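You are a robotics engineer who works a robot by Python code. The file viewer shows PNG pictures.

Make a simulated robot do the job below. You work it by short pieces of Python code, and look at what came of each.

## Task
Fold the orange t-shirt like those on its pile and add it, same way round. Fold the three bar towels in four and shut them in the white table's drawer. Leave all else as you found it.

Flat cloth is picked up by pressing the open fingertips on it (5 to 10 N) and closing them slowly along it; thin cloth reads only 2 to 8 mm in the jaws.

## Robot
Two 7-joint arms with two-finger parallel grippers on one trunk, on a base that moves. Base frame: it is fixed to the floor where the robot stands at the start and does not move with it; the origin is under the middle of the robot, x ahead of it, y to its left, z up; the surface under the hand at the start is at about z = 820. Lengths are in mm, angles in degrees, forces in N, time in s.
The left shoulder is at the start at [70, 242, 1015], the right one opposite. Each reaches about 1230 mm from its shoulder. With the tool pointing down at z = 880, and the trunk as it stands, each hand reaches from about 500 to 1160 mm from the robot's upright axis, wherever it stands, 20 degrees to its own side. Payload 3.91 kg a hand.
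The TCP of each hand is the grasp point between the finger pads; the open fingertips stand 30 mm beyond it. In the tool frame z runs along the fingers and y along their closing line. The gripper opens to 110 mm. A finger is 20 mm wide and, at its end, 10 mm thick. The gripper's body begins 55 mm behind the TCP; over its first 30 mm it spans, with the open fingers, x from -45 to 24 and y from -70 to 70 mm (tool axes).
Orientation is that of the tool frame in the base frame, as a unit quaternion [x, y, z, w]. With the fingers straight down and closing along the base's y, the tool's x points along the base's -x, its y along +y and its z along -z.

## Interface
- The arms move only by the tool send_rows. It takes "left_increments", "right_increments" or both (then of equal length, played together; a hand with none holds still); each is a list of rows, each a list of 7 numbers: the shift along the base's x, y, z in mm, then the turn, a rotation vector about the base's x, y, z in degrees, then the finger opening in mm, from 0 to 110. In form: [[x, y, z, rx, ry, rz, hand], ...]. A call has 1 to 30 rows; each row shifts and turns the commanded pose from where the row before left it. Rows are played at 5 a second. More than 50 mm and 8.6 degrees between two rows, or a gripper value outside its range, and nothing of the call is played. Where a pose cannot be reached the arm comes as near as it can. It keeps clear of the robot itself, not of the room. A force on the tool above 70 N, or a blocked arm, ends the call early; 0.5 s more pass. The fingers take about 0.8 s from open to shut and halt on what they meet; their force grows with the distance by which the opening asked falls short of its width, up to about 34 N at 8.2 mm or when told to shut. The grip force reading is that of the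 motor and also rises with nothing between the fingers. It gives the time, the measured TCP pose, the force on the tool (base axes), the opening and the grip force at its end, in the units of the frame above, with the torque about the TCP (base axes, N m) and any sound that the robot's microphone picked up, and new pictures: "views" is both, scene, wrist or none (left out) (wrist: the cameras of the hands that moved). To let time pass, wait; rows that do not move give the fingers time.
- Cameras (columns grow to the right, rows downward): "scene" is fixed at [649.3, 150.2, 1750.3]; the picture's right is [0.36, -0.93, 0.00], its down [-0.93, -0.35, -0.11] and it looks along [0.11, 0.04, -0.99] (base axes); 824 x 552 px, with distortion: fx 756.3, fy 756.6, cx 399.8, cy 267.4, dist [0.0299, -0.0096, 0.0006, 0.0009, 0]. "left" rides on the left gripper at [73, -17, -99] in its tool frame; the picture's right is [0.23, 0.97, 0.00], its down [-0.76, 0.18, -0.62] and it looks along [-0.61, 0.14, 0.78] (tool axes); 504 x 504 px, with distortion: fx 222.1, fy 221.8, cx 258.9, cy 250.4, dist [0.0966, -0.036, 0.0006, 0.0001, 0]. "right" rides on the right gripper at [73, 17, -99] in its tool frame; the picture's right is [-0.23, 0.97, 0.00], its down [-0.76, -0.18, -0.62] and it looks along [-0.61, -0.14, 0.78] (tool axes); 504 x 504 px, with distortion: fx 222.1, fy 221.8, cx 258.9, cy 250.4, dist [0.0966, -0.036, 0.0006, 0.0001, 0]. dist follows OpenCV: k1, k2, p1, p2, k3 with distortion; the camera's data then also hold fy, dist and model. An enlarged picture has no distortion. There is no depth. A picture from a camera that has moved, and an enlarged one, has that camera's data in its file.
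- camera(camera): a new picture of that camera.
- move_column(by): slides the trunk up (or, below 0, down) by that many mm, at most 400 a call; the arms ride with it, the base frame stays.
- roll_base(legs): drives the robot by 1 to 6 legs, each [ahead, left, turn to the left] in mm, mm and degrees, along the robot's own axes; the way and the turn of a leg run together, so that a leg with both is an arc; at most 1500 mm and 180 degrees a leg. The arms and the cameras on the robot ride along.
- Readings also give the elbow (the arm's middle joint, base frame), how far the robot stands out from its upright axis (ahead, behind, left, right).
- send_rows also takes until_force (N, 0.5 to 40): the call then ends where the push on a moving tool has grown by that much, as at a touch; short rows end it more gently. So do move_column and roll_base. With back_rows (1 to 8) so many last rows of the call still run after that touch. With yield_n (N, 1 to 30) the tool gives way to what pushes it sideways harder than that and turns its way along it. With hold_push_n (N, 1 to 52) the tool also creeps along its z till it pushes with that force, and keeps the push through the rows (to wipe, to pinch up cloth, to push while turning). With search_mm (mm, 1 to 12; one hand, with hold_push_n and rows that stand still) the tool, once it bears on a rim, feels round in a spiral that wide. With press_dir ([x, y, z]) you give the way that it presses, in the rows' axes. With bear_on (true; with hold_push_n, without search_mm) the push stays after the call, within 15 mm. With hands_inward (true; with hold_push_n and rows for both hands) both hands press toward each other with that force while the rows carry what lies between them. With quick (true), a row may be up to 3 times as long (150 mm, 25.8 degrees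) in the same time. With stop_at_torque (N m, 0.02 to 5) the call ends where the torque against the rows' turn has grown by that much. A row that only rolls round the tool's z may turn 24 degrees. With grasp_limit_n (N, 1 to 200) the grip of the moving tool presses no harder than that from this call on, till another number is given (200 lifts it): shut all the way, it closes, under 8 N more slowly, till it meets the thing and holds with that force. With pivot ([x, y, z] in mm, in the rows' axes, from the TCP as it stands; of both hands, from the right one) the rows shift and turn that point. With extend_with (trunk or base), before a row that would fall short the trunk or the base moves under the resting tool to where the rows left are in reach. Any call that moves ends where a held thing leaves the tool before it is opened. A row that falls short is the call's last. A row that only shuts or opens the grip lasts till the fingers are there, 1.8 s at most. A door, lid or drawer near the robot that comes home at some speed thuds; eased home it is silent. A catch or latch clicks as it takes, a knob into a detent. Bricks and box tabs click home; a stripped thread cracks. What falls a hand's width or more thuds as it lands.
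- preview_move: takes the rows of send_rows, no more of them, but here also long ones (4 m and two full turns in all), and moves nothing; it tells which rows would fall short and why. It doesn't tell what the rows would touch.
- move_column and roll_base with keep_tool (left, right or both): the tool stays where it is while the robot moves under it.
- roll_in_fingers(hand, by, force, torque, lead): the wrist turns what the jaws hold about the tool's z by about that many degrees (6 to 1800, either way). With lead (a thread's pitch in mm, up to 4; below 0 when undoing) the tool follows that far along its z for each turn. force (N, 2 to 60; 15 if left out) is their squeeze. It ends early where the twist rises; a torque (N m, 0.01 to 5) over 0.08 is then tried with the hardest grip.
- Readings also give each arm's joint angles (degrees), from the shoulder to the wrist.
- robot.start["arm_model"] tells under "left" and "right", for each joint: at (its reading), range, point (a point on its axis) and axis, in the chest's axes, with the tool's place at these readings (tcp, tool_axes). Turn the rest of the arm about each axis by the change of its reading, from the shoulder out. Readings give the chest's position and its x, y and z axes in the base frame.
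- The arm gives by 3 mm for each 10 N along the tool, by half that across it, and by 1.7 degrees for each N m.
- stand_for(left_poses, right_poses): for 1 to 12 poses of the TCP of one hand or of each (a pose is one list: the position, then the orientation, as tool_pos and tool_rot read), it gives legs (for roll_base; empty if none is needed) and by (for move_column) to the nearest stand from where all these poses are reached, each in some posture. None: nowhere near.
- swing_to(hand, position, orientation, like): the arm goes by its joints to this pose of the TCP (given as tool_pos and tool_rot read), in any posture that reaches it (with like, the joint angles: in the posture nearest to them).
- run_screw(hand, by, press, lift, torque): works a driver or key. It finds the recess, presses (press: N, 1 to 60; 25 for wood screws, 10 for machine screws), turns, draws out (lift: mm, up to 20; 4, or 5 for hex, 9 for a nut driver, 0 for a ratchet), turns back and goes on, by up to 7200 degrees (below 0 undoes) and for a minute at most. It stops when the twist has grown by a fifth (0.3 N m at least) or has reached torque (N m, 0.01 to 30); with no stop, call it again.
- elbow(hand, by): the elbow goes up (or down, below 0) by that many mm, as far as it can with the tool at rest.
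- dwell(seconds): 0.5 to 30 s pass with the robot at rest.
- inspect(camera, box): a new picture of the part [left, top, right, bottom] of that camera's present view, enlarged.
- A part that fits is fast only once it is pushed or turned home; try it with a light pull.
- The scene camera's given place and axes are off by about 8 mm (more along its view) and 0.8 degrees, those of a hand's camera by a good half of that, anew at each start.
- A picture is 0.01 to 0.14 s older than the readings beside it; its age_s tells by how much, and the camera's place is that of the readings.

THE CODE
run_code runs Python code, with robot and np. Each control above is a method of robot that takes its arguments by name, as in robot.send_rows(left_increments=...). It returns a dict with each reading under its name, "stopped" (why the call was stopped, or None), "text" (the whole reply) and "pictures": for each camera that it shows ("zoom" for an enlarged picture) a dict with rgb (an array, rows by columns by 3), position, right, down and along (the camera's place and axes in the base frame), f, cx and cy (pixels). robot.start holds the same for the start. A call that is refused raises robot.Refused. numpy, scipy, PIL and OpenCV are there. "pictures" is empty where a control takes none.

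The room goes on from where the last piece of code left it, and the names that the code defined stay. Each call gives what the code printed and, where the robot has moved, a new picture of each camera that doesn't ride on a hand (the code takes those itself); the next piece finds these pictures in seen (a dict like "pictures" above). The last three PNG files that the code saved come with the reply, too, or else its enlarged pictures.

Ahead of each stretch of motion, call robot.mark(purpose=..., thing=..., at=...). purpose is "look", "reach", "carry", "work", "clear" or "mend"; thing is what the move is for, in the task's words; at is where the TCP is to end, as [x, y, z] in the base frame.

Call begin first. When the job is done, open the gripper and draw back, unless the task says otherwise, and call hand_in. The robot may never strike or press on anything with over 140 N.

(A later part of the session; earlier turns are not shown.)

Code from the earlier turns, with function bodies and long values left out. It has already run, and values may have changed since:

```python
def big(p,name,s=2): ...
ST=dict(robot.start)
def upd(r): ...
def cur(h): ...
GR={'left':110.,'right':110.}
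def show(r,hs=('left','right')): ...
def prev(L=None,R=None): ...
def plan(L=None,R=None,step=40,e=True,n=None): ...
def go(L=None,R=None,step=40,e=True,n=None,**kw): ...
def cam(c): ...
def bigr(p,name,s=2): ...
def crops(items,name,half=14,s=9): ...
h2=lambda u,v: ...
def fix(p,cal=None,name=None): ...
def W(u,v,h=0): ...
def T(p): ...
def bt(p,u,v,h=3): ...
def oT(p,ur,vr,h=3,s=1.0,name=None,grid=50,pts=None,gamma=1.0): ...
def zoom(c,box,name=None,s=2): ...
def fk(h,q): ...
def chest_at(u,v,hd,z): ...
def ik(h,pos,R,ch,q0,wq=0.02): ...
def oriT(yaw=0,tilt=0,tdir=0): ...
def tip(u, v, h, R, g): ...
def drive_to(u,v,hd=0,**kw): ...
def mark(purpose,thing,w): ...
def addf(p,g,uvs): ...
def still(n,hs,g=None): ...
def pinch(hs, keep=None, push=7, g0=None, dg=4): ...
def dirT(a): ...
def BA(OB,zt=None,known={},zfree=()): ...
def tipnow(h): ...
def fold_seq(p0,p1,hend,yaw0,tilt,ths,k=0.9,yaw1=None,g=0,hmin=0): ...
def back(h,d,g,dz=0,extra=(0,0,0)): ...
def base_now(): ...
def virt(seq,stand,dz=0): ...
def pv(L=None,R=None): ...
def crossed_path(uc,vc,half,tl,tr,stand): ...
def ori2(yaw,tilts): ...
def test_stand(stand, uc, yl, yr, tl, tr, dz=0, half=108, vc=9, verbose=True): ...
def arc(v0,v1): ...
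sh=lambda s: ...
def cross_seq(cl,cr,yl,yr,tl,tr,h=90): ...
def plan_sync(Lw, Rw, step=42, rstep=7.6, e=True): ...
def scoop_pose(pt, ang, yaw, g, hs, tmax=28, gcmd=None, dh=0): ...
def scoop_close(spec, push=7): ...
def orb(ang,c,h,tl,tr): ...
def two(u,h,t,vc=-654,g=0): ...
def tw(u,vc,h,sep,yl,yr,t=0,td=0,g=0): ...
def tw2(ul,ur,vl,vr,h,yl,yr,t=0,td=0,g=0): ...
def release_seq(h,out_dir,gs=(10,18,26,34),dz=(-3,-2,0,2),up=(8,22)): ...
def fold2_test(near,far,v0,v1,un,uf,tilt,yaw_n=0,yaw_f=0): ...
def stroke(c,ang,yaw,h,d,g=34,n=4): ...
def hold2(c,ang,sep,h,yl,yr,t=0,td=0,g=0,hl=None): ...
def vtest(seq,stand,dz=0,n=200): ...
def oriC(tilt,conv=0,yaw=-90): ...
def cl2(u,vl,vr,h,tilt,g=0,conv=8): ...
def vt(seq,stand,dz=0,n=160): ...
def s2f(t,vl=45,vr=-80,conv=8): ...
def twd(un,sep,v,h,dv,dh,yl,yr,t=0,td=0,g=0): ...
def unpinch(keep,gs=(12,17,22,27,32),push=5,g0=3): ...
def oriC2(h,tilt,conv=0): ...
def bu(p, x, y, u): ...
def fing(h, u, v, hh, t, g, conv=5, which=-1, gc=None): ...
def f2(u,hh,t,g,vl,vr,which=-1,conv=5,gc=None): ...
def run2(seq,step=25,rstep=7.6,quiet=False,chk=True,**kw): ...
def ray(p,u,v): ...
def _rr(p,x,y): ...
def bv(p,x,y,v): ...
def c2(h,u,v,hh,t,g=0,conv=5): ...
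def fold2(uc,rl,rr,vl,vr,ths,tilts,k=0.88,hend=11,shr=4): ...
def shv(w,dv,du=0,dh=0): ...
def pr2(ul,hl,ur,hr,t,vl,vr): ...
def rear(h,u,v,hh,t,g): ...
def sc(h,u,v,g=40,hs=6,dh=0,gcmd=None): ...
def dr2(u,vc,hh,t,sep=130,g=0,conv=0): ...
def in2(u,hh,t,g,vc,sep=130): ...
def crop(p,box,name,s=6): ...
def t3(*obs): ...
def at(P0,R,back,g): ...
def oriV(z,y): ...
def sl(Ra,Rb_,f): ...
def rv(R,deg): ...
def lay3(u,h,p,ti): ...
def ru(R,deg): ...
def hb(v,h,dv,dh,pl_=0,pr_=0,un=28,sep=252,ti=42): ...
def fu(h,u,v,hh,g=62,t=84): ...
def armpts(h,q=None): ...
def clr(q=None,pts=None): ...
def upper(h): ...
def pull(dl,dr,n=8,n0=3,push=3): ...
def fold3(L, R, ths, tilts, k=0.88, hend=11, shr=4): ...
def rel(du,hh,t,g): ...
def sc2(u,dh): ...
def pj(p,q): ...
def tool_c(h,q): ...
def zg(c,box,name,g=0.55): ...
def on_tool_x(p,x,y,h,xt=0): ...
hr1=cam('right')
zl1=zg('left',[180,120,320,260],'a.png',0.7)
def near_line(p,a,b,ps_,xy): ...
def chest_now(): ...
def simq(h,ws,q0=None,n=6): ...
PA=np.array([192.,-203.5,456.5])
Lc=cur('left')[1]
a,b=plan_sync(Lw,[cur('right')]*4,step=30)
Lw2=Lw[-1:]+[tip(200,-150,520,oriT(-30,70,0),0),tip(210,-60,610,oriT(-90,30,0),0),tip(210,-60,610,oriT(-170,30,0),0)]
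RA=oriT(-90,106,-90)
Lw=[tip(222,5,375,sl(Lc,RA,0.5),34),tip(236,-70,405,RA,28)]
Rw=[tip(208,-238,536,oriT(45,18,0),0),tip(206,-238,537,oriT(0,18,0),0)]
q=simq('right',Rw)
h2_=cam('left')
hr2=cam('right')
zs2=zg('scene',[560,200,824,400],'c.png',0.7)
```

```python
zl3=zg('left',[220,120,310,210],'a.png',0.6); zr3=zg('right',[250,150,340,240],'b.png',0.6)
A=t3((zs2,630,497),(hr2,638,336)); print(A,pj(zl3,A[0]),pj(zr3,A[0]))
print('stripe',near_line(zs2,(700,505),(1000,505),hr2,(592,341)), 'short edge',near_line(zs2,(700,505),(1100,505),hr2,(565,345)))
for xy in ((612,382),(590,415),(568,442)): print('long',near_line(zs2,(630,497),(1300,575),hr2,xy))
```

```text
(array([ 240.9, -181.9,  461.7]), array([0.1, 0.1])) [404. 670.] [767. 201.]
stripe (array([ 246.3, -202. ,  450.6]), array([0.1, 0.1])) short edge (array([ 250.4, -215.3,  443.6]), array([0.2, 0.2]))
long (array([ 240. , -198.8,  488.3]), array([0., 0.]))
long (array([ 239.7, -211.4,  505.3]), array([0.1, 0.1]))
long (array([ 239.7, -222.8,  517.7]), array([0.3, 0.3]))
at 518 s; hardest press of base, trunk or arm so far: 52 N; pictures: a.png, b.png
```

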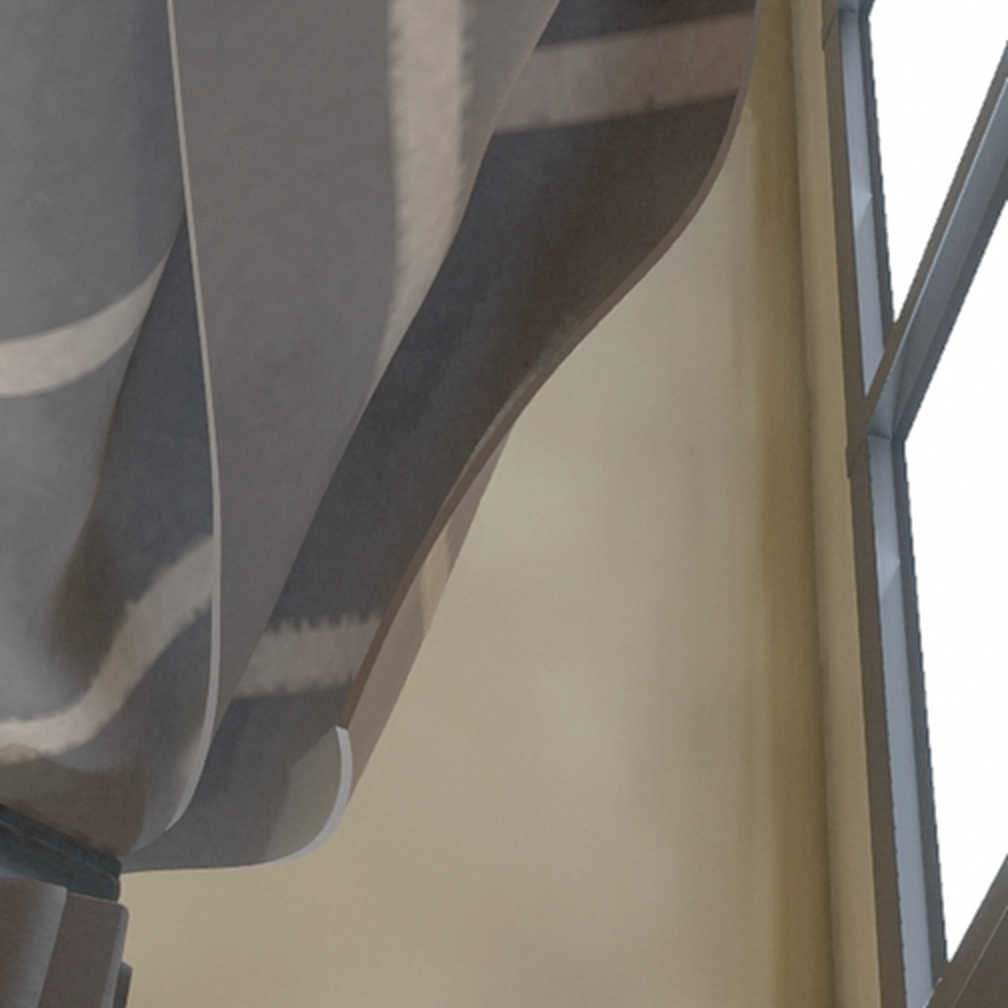

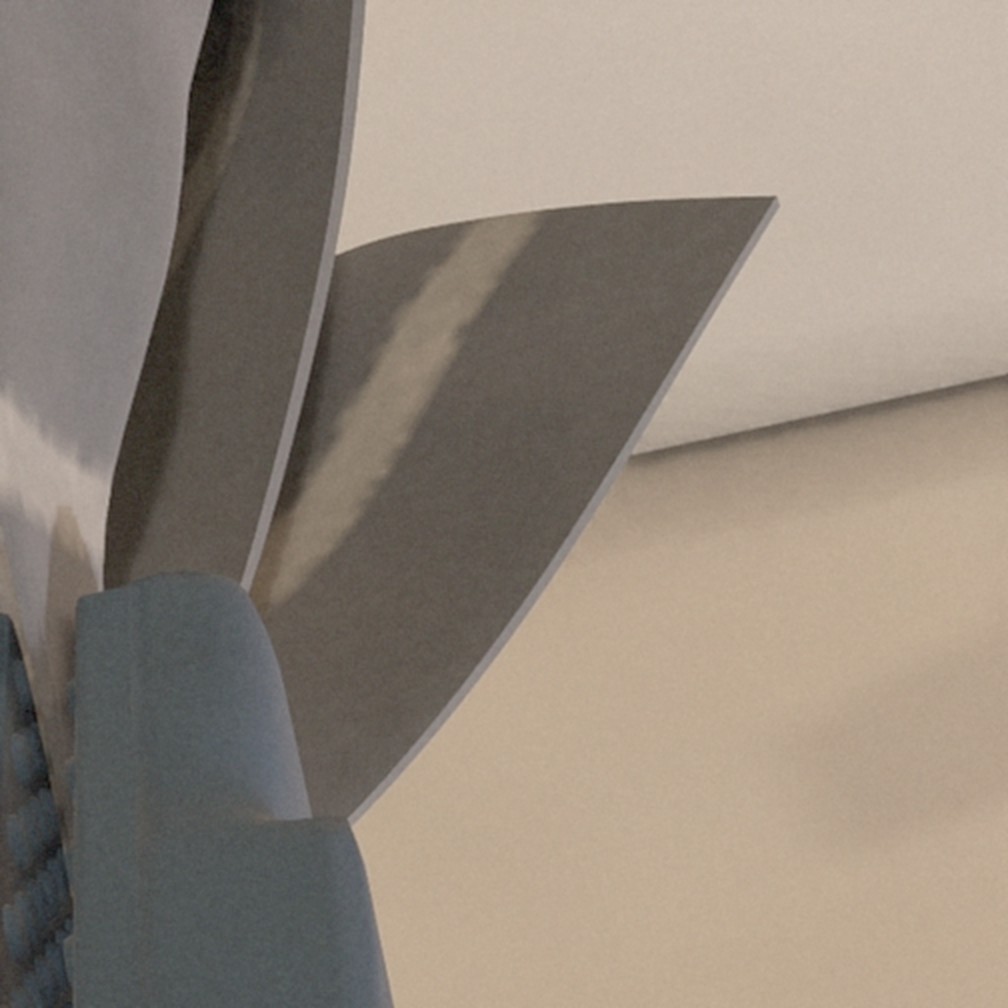

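```python
zA=np.array([0.12,-0.96,0.26]); zA/=np.linalg.norm(zA)
RA=oriV(zA,(0.975,0.17,0.12)); PA=np.array([238.,-182,463])+24*zA
q=simq('left',[at(PA,RA,40,30),at(PA,RA,0,30)])
r=run2([(at(PA,RA,42,30),cur('right'))],step=25)
zl4=zg('left',[190,130,330,270],'a.png',0.6); zr4=zg('right',[240,120,400,280],'b.png',0.6); zs4=zg('scene',[560,220,760,360],'c.png',0.7)
```

```text
[ 59.  18. -43.  94. 120. -33. -59.] err 0.0 elb [-75. 368. 148.] wr [210.  44. 402.] 
   [ 61.  15. -45.  91. 119. -31. -58.] err 0.0 elb [-61. 340. 161.] wr [215.   6. 412.] 
t 520.0 stopped None
  left [733.9, 56.4, 1270.4] F [-0.6, 0.2, -1.0] open 28.1 gf 0.0 J [58.8, 18.1, -43.2, 94.8, 120.3, -32.2, -58.3] elb [372.0, 533.0, 971.0]
  right [709.1, -48.9, 1384.6] F [0.4, 0.4, -0.6] open 2.3 gf 34.0 J [113.3, 44.1, -83.0, 96.2, 94.4, -100.0, 52.7] elb [392.0, -449.0, 1386.0]
  >> left joints allow a turn about the tool's z of: [120.0, -260.0] | right joints allow a turn about the tool's z of: [120.0, -220.0] | hardest press of base, trunk or arm so far: 52 N | stops so far: 2
at 520 s; hardest press of base, trunk or arm so far: 52 N; pictures: scene, a.png, b.png, c.png
```

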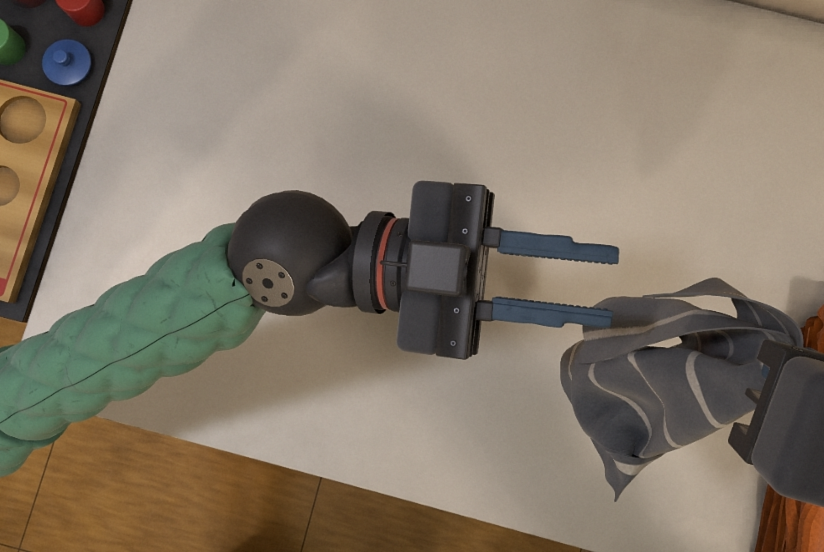

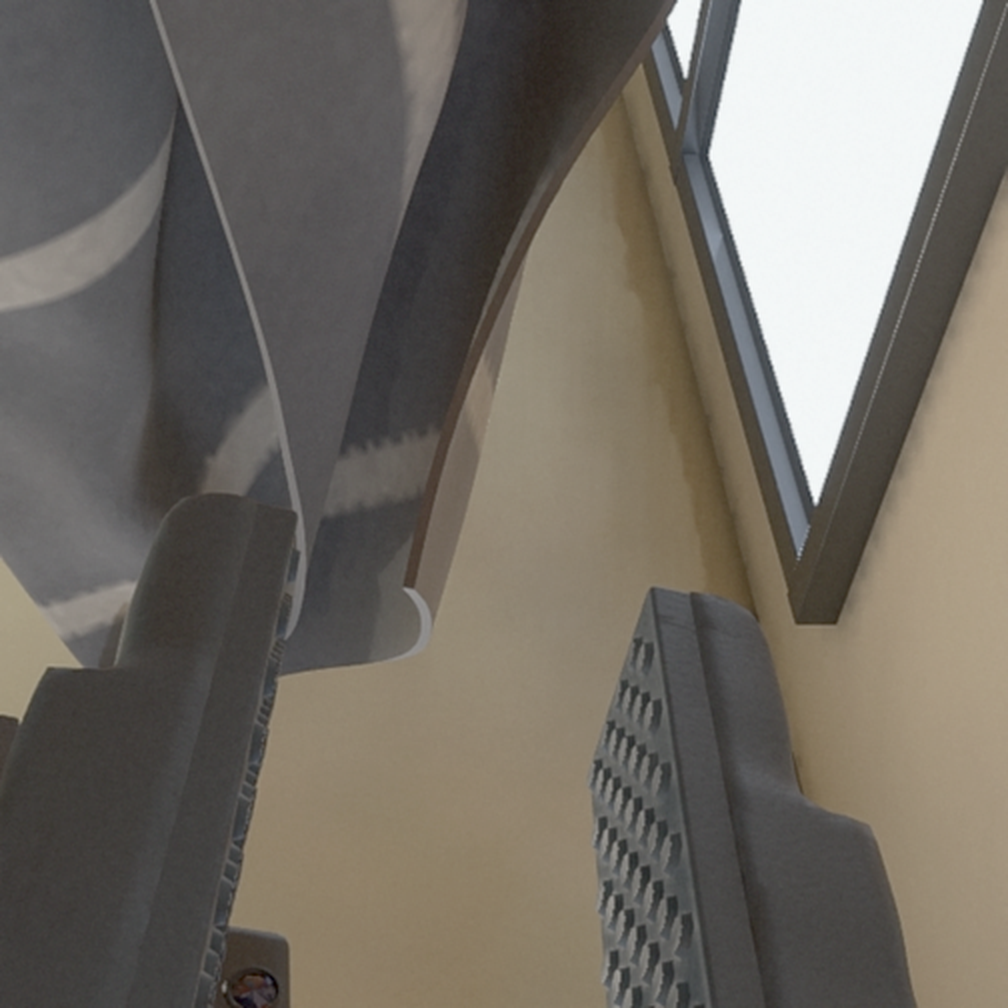

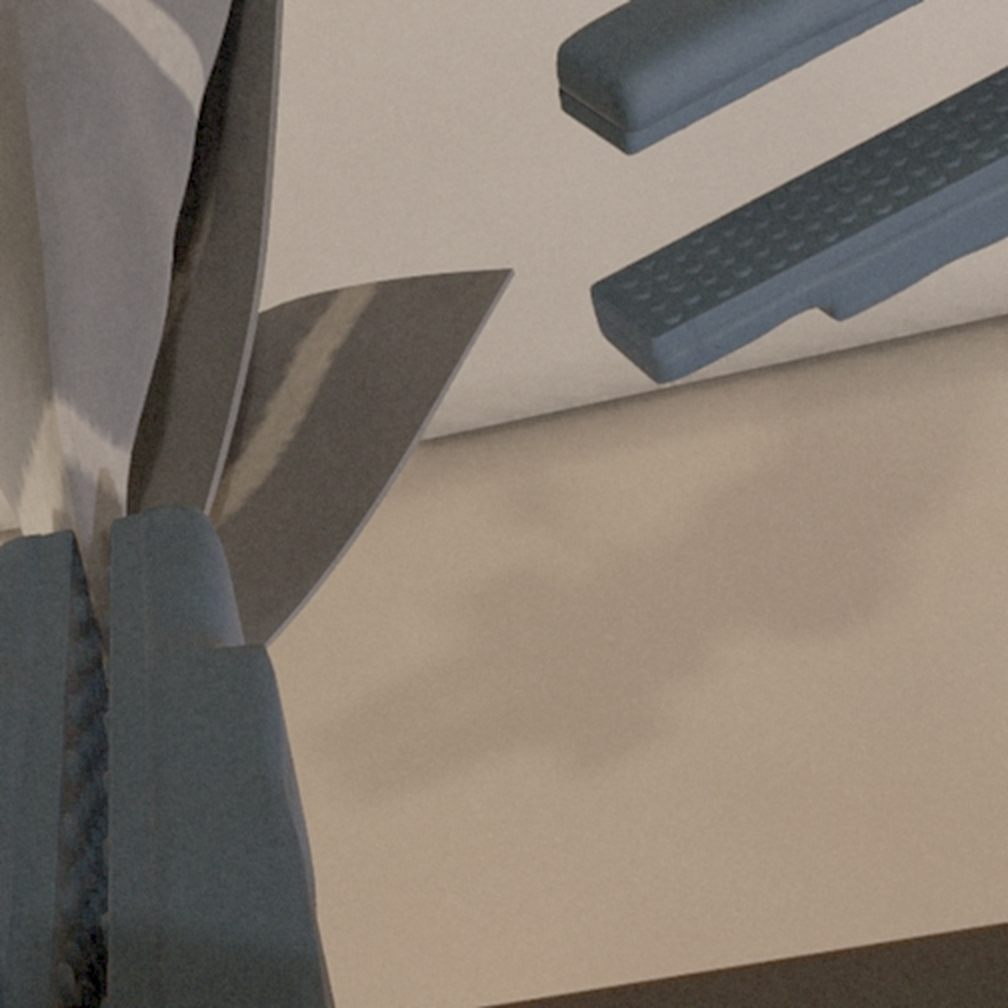

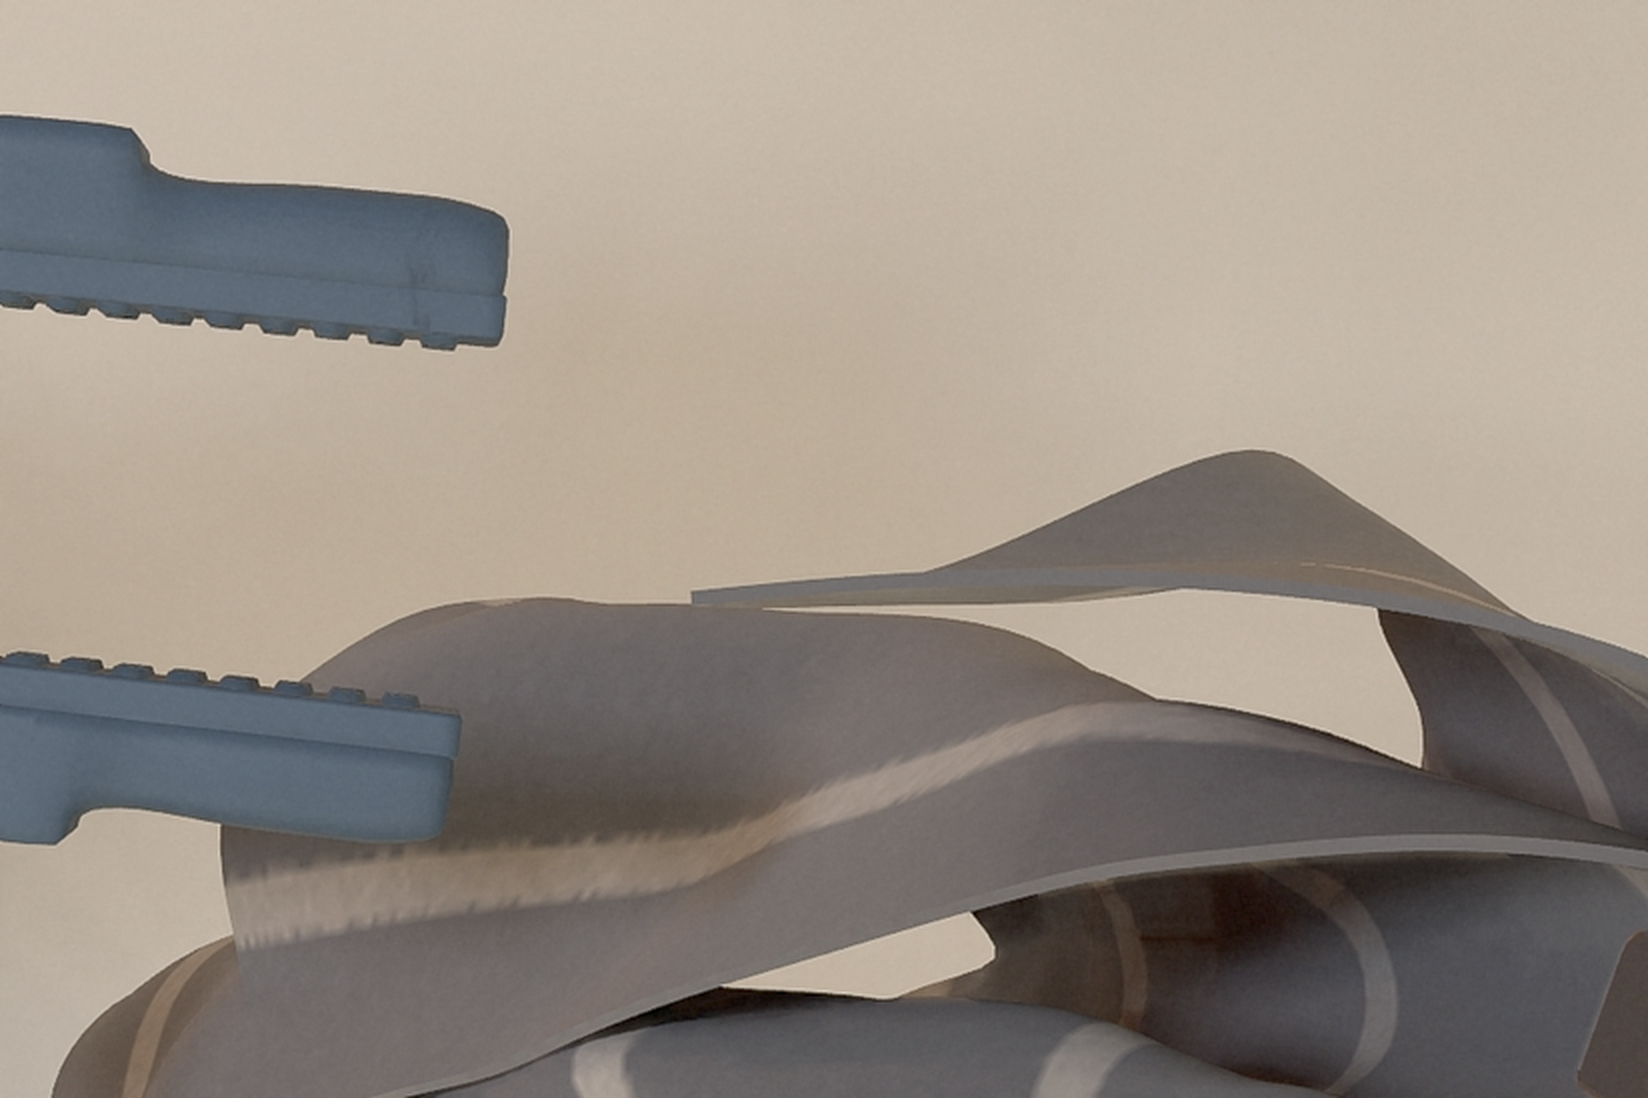

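```python
for obs in (((zl4,408,588),(zr4,512,270)),((zl4,408,588),(zs4,692,597)),((zr4,512,270),(zs4,692,597))):
    a=t3(*obs); print(a,tool_c('left',a[0]))
print('fingers by right+scene',tool_c('left',t3((zr4,655,338),(zs4,500,345))[0]),tool_c('left',t3((zr4,630,153),(zs4,460,716))[0]))
print('fingers by left+right',tool_c('left',t3((zr4,592,287),(zl4,652,588))[0]),tool_c('left',t3((zr4,560,92),(zl4,297,512))[0]))
```

```text
(array([ 231.8, -181.4,  469.2]), array([1.1, 1.1])) [-7.  -4.6 18.5]
(array([ 234.1, -179.2,  468.9]), array([1.9, 1.9])) [-6.9 -2.  16.6]
(array([ 236.9, -180.8,  461.8]), array([0.3, 0.3])) [ 0.7 -0.4 16.6]
fingers by right+scene [-6.3 17.7 -0.2] [ -4.9 -11.9  -0.3]
fingers by left+right [ 7.1 14.5  1.2] [  7.7 -16.3   1.1]
at 520 s; hardest press of base, trunk or arm so far: 52 N; pictures: none, as the robot has not moved
```

```python
def tsh(h,d,g):
    p,R,_=cur(h); return (p+R.apply(d),R,g)
w1=tsh('left',[-4,-2,20],28); w2=tsh('left',[-4,-2,41],24)
r=run2([(w1,cur('right')),(w2,cur('right'))],step=14,quiet=True)
r=upd(robot.send_rows(left_increments=[[0,0,0,0,0,0,10.],[0,0,0,0,0,0,0.],[0,0,0,0,0,0,0.]])); GR['left']=0.; show(r,['left']); print(tipnow('left'))
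zl4=zg('left',[190,130,330,270],'a.png',0.6); zr4=zg('right',[240,120,400,280],'b.png',0.6); zs4=zg('scene',[560,220,760,360],'c.png',0.7)
```

```text
t 523.0 stopped None
  left [740.4, 18.3, 1284.7] F [-0.6, 0.4, -0.6] open 2.0 gf 34.2 J [61.1, 15.3, -45.1, 92.9, 117.7, -30.4, -55.9] elb [390.0, 508.0, 986.0]
  >> left joints allow a turn about the tool's z of: [120.0, -260.0] | hardest press of base, trunk or arm so far: 52 N | stops so far: 2
[ 238.  -203.3  472.4]
at 523 s; hardest press of base, trunk or arm so far: 52 N; pictures: scene, a.png, b.png, c.png
```

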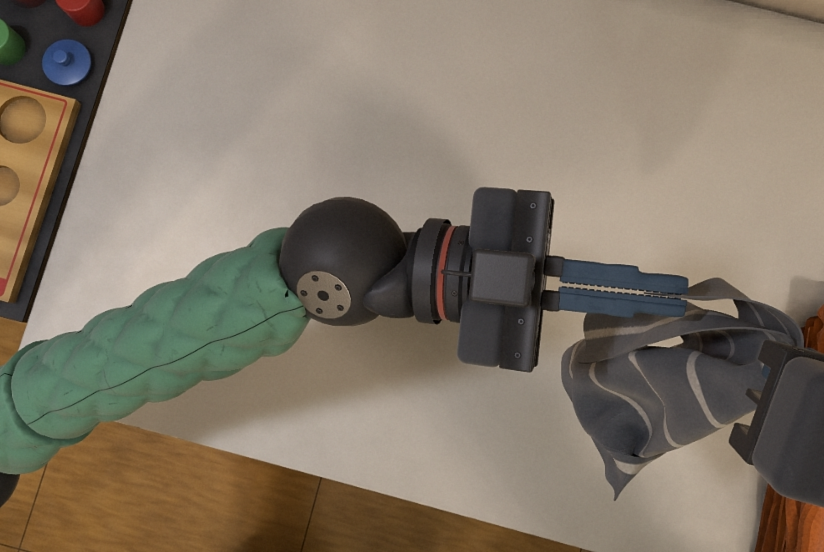

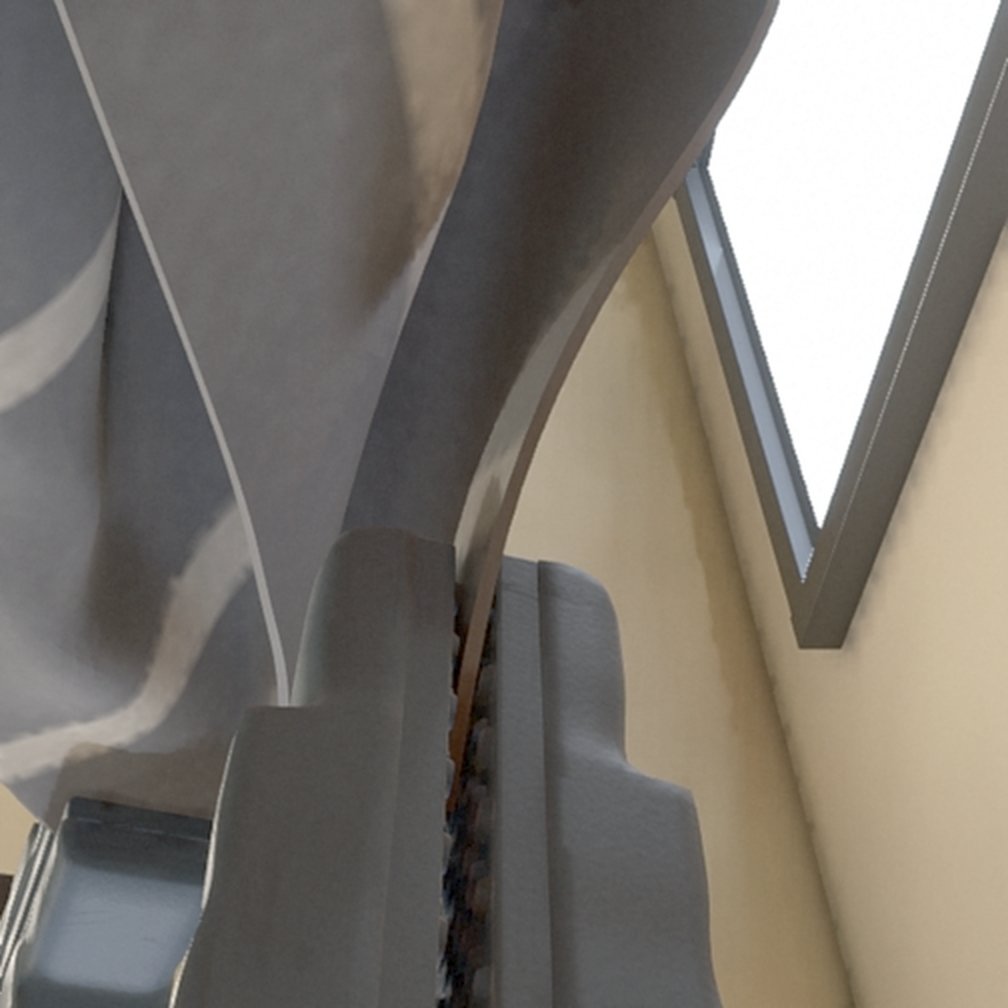

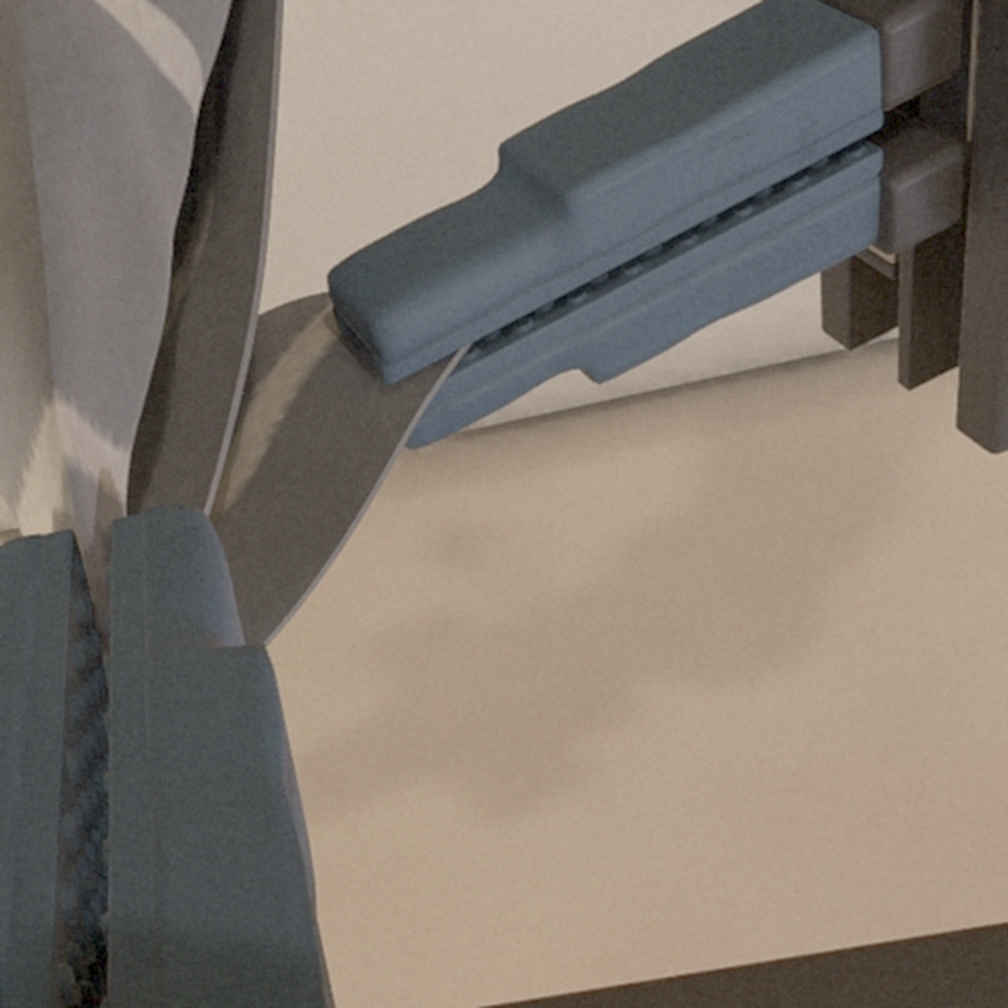

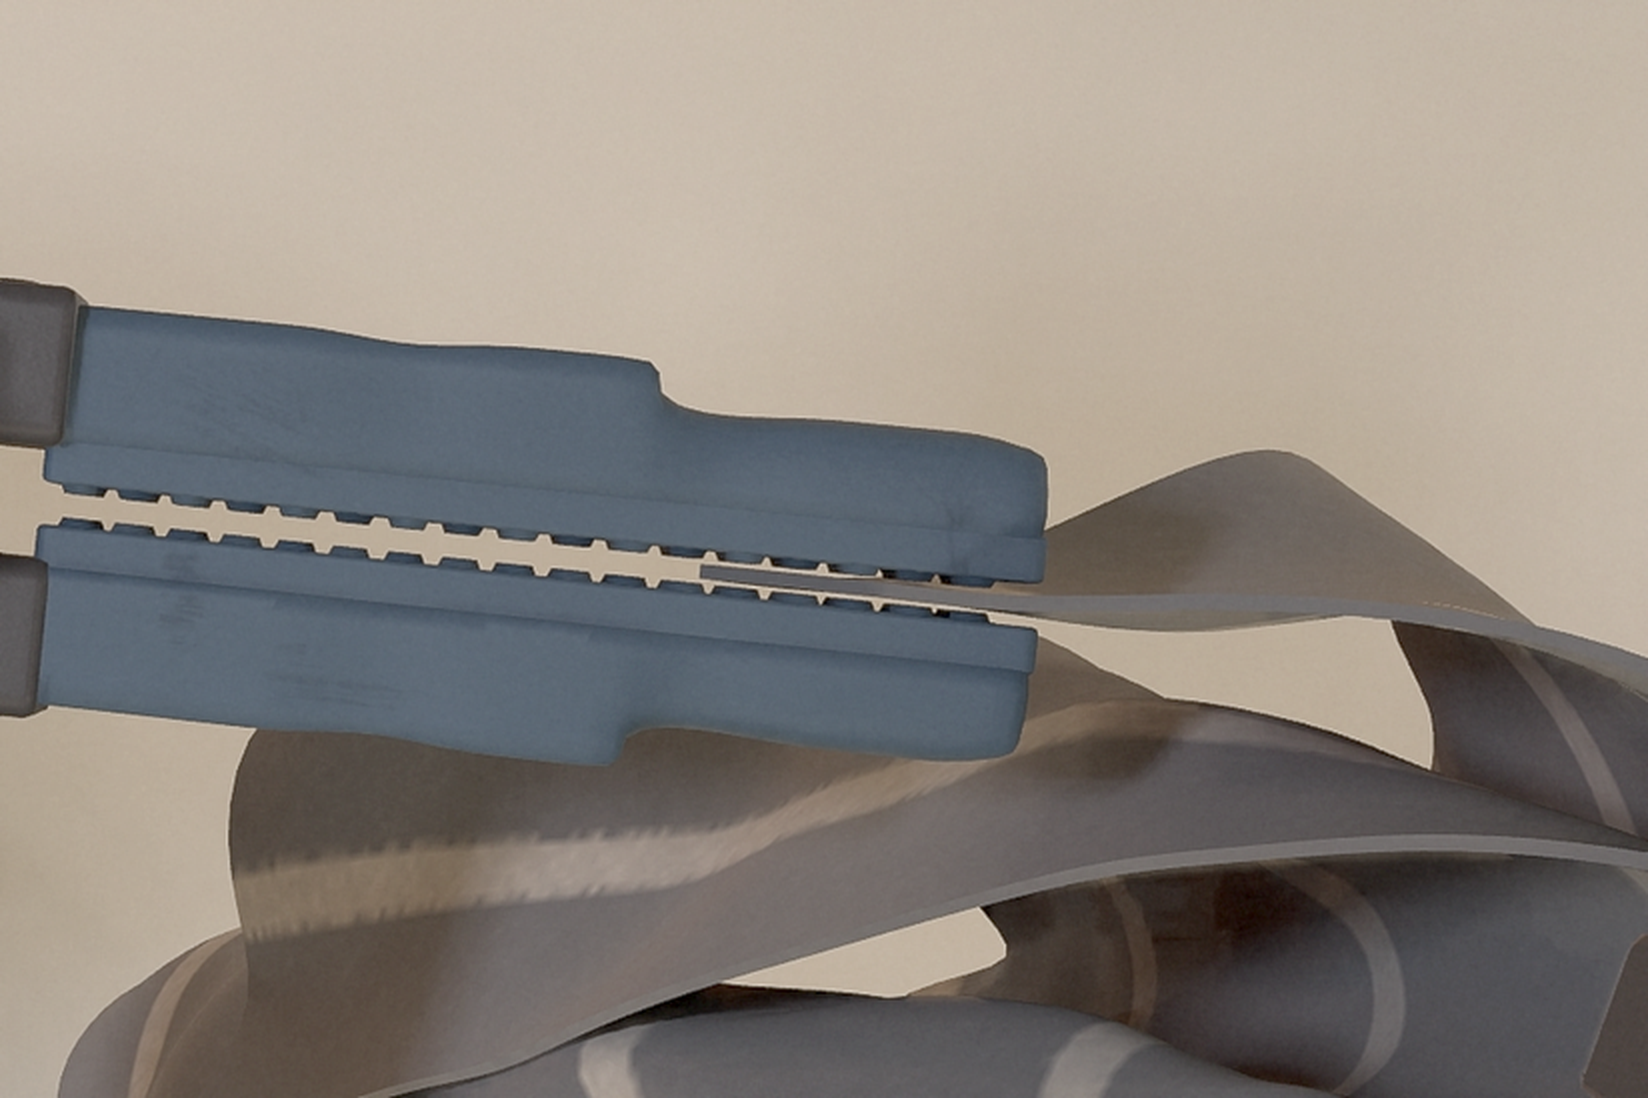

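```python
Lc=cur('left')[1]; Rc=cur('right')[1]
LH=oriT(-225,32,-10); RK=oriT(-72,80,108)
Lw=[tip(236,-190,480,sl(Lc,oriT(-90,60,-80),0.1),0),tip(222,-140,540,oriT(-95,72,-70),0),tip(195,-100,595,oriT(-150,42,-40),0),tip(175,-90,615,LH,0)]
Rw=[tip(203,-243,548,Rc,28),tip(215,-310,560,oriT(-8,18,10),30),tip(265,-400,450,oriT(-40,40,85),30),tip(295,-380,320,RK,30)]
q=simq('left',Lw); qr=simq('right',Rw+[tip(225,-150,335,RK,30)])
# the later poses: spread hem, then the lay
def hg(v,h,dv,dh,pl_=0,pr_=0,un=32,sep=254,ti=45,tr=0):
    return (tip(un,v,h,ru(oriT(-180,ti,0),pl_),0),tip(un+sep,v+dv,h+dh,ru(oriT(0,tr,0),pr_),0))
fin=[hg(110,400,0,0),hg(-170,156,0,0),hg(60,30,0,0,-55,-20)]
print('later'); q=simq('left',[Lw[-1]]+[x[0] for x in fin],q); qr=simq('right',[tip(225,-150,335,RK,30),tip(290,-60,380,oriT(-35,40,140),0)]+[x[1] for x in fin],qr)
```

```text
[ 64.  18. -47.  93. 117. -32. -52.] err 0.0 elb [-55. 371. 193.] wr [209.  25. 440.] 
   [ 88.  30. -64.  99.  94. -43. -27.] err 0.0 elb [-48. 466. 399.] wr [150.  56. 608.] 
   [109.  27. -75.  96.  87. -75. -76.] err 0.0 elb [-66. 436. 574.] wr [ 82.  -6. 758.] 
   [ 118.   21.  -81.   92.   89.  -92. -153.] err 0.0 elb [-79. 385. 646.] wr [ 60. -70. 801.] 
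   [ 114.   43.  -83.   95.   95. -101.   52.] err 0.0 elb [-152. -605.  566.] wr [ 136. -243.  757.] 540
   [ 113.   48.  -82.   92.   96. -100.   53.] err 0.0 elb [-177. -636.  554.] wr [ 148. -322.  769.] 528
   [ 98.  55. -77.  76. 124. -89.  68.] err 0.0 elb [-197. -680.  449.] wr [ 253. -541.  619.] 423
   [  77.   45.  -67.   56.  155. -101.   94.] err 0.0 elb [-136. -618.  317.] wr [ 362. -586.  358.] 291
   [ 71.  43. -63.  82. 151. -76. 105.] err 0.0 elb [-133. -603.  278.] wr [ 292. -356.  373.] 252
later
   [ 118.   21.  -81.   92.   89.  -92. -153.] err 0.0 elb [-79. 385. 646.] wr [ 60. -70. 801.] 
   [107.  49. -86. 137.  65. -91. -93.] err 0.0 elb [-168.  607.  518.] wr [-124.  110.  555.] 
   [  91.   12. -101.  121.   43.  -96.  -70.] err 0.0 elb [  2. 307. 397.] wr [-124. -170.  311.] 
   [ 61.  56. -95. 131.  -8. -39. -38.] err 0.0 elb [-250.  658.  235.] wr [-124.  187.  119.] 
   [ 71.  43. -63.  82. 151. -76. 105.] err 0.0 elb [-133. -603.  278.] wr [ 292. -356.  373.] 252
   [  96.   20.  -82.   57.  130. -107.   82.] err 0.0 elb [ -17. -413.  453.] wr [ 398. -151.  549.] 427
   [107.   7. -94.  63. 106. -97.  57.] err 0.0 elb [ -15. -284.  554.] wr [286. 110. 620.] 531
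   [  96.   33. -101.   84.   95.  -83.   50.] err 0.0 elb [ -63. -524.  435.] wr [ 286. -170.  376.] 398
   [  90.    3. -110.   63.   88.  -90.   61.] err 0.0 elb [   8. -255.  381.] wr [286. 135. 237.] 363
at 523 s; hardest press of base, trunk or arm so far: 52 N; pictures: none, as the robot has not moved
```

```python
Lw[2]=tip(197,-112,582,oriT(-150,42,-40),0); Lw[3]=tip(180,-105,598,LH,0)
RK=oriT(-75,80,105); Rw[3]=tip(285,-385,310,RK,30)
mark('reach','grey bar towel (its next corner)',Rw[-1])
r=run2(list(zip(Lw,Rw)),step=30,rstep=6.5); print(clr())
robot.dwell(seconds=1.5)
k1=cam('right'); big(k1,'a.png',2); kl1=cam('left'); big(kl1,'b.png',2); ks1=cam('scene'); big(ks1,'c.png',2)
```

```text
t 530.9 stopped None
  left [663.4, 83.3, 1443.5] F [0.1, -0.5, -0.4] open 2.0 gf 33.8 J [119.1, 20.0, -83.6, 92.5, 88.8, -90.4, -151.5] elb [364.0, 539.0, 1475.0]
  right [823.1, -213.2, 1135.5] F [-0.1, 0.9, 0.0] open 28.5 gf 0.1 J [73.1, 48.3, -61.7, 61.7, 153.0, -96.8, 96.8] elb [389.0, -482.0, 1123.0]
  >> left joints allow a turn about the tool's z of: [20.0, -320.0] | right joints allow a turn about the tool's z of: [80.0, -280.0] | hardest press of base, trunk or arm so far: 52 N | stops so far: 2
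(273, array([-161., -642.,  299.]), 299)
at 534 s; hardest press of base, trunk or arm so far: 52 N; pictures: scene, a.png, b.png, c.png
```

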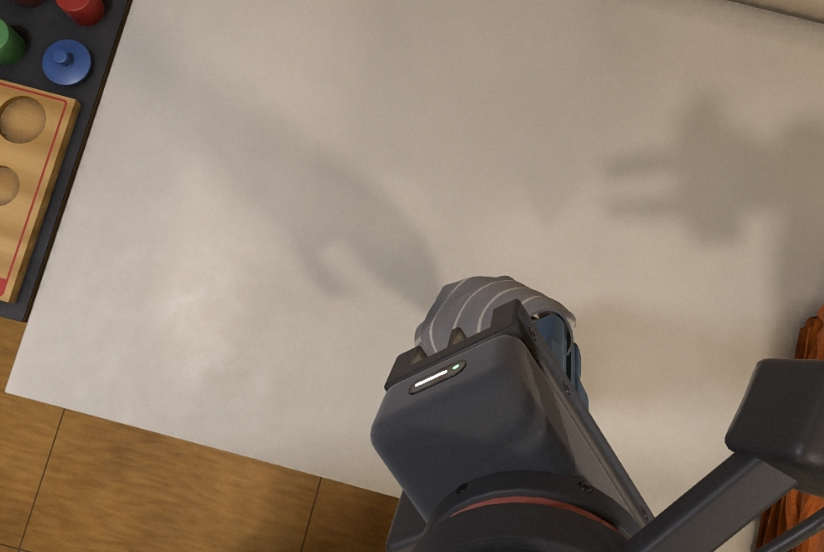

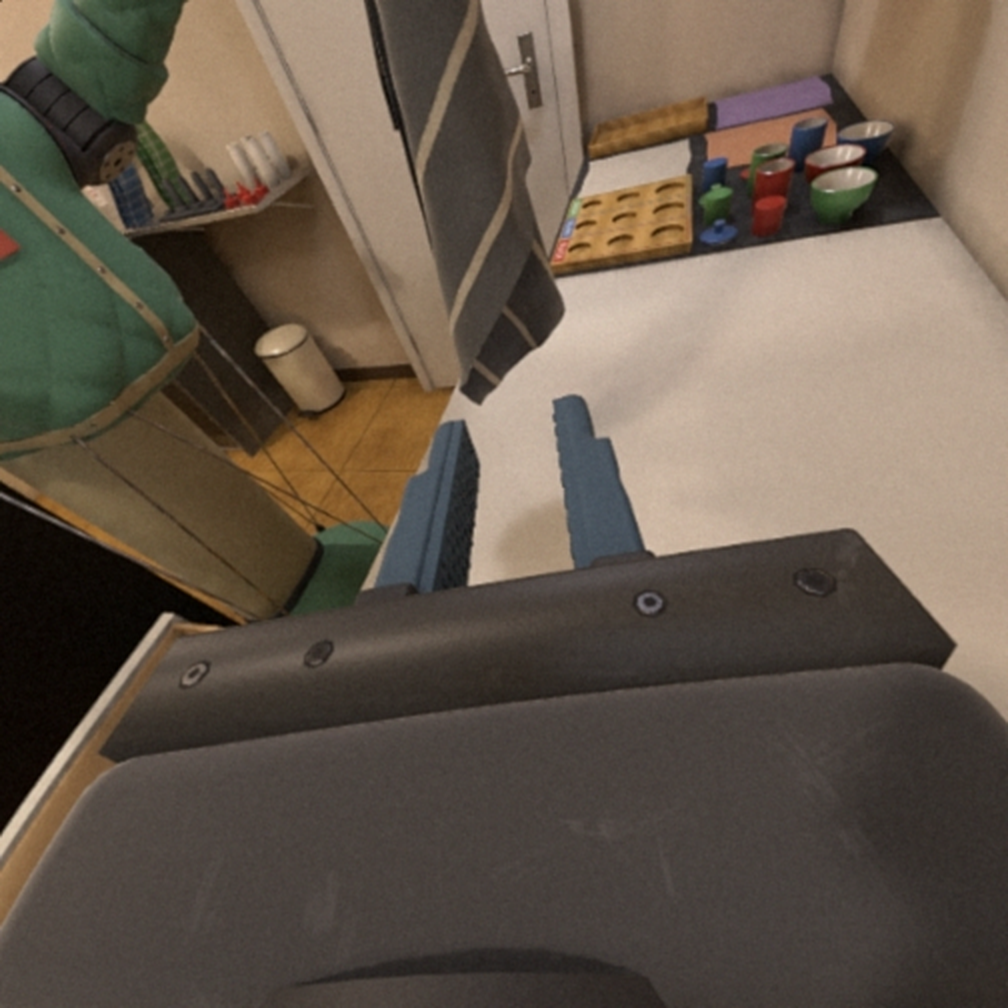

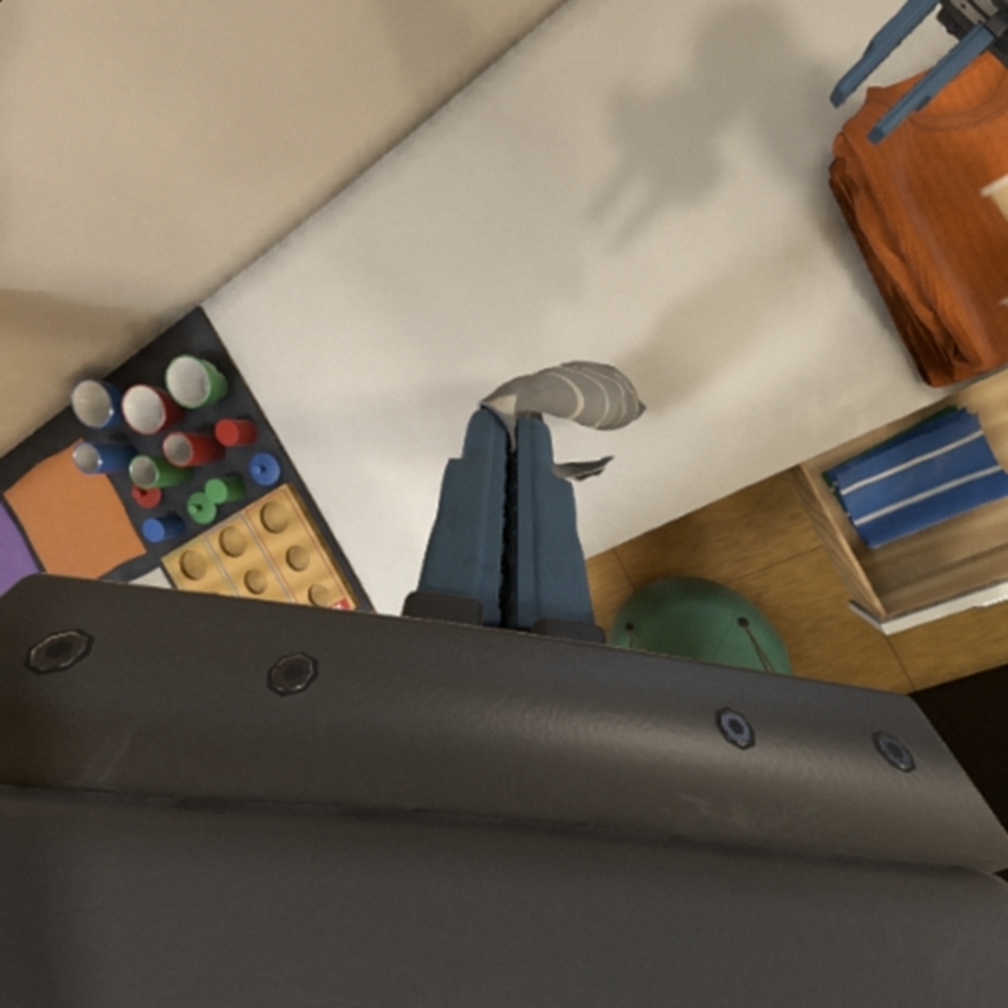

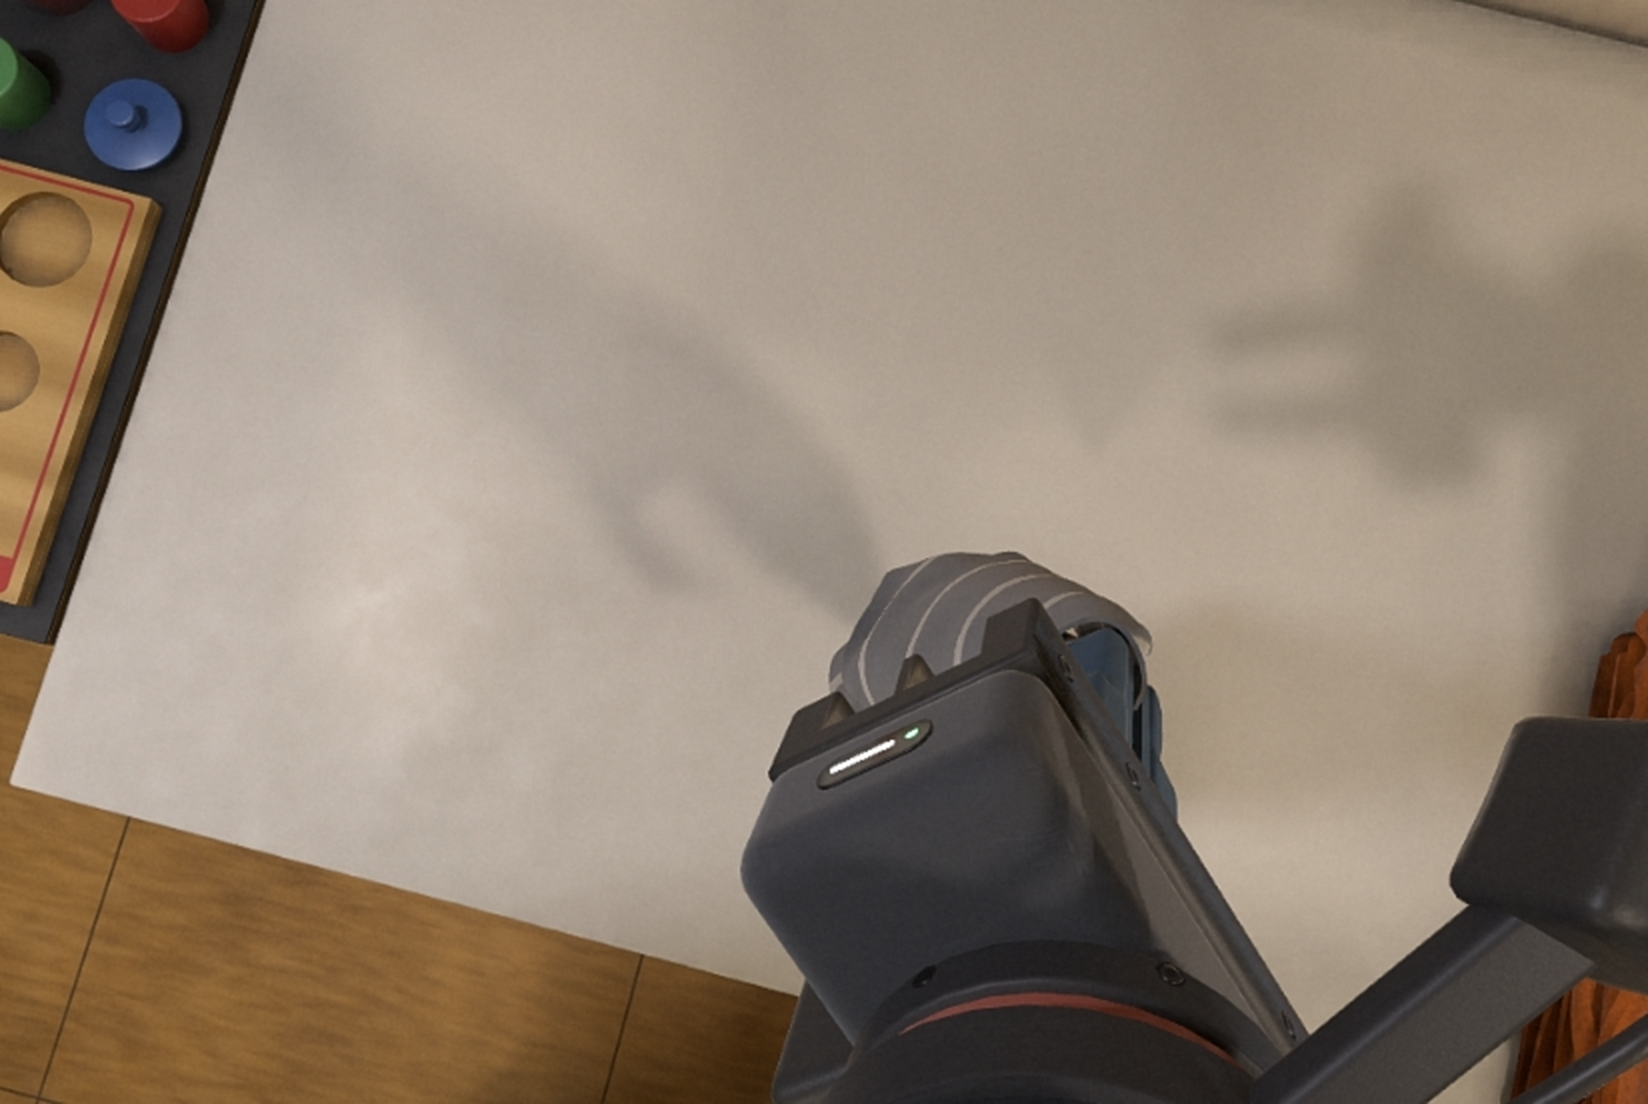

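```python
zk1=zg('right',[130,0,340,210],'a.png',0.6); zkl=zg('left',[235,165,335,265],'b.png',0.6)
```

```text
at 534 s; hardest press of base, trunk or arm so far: 52 N; pictures: a.png, b.png
```

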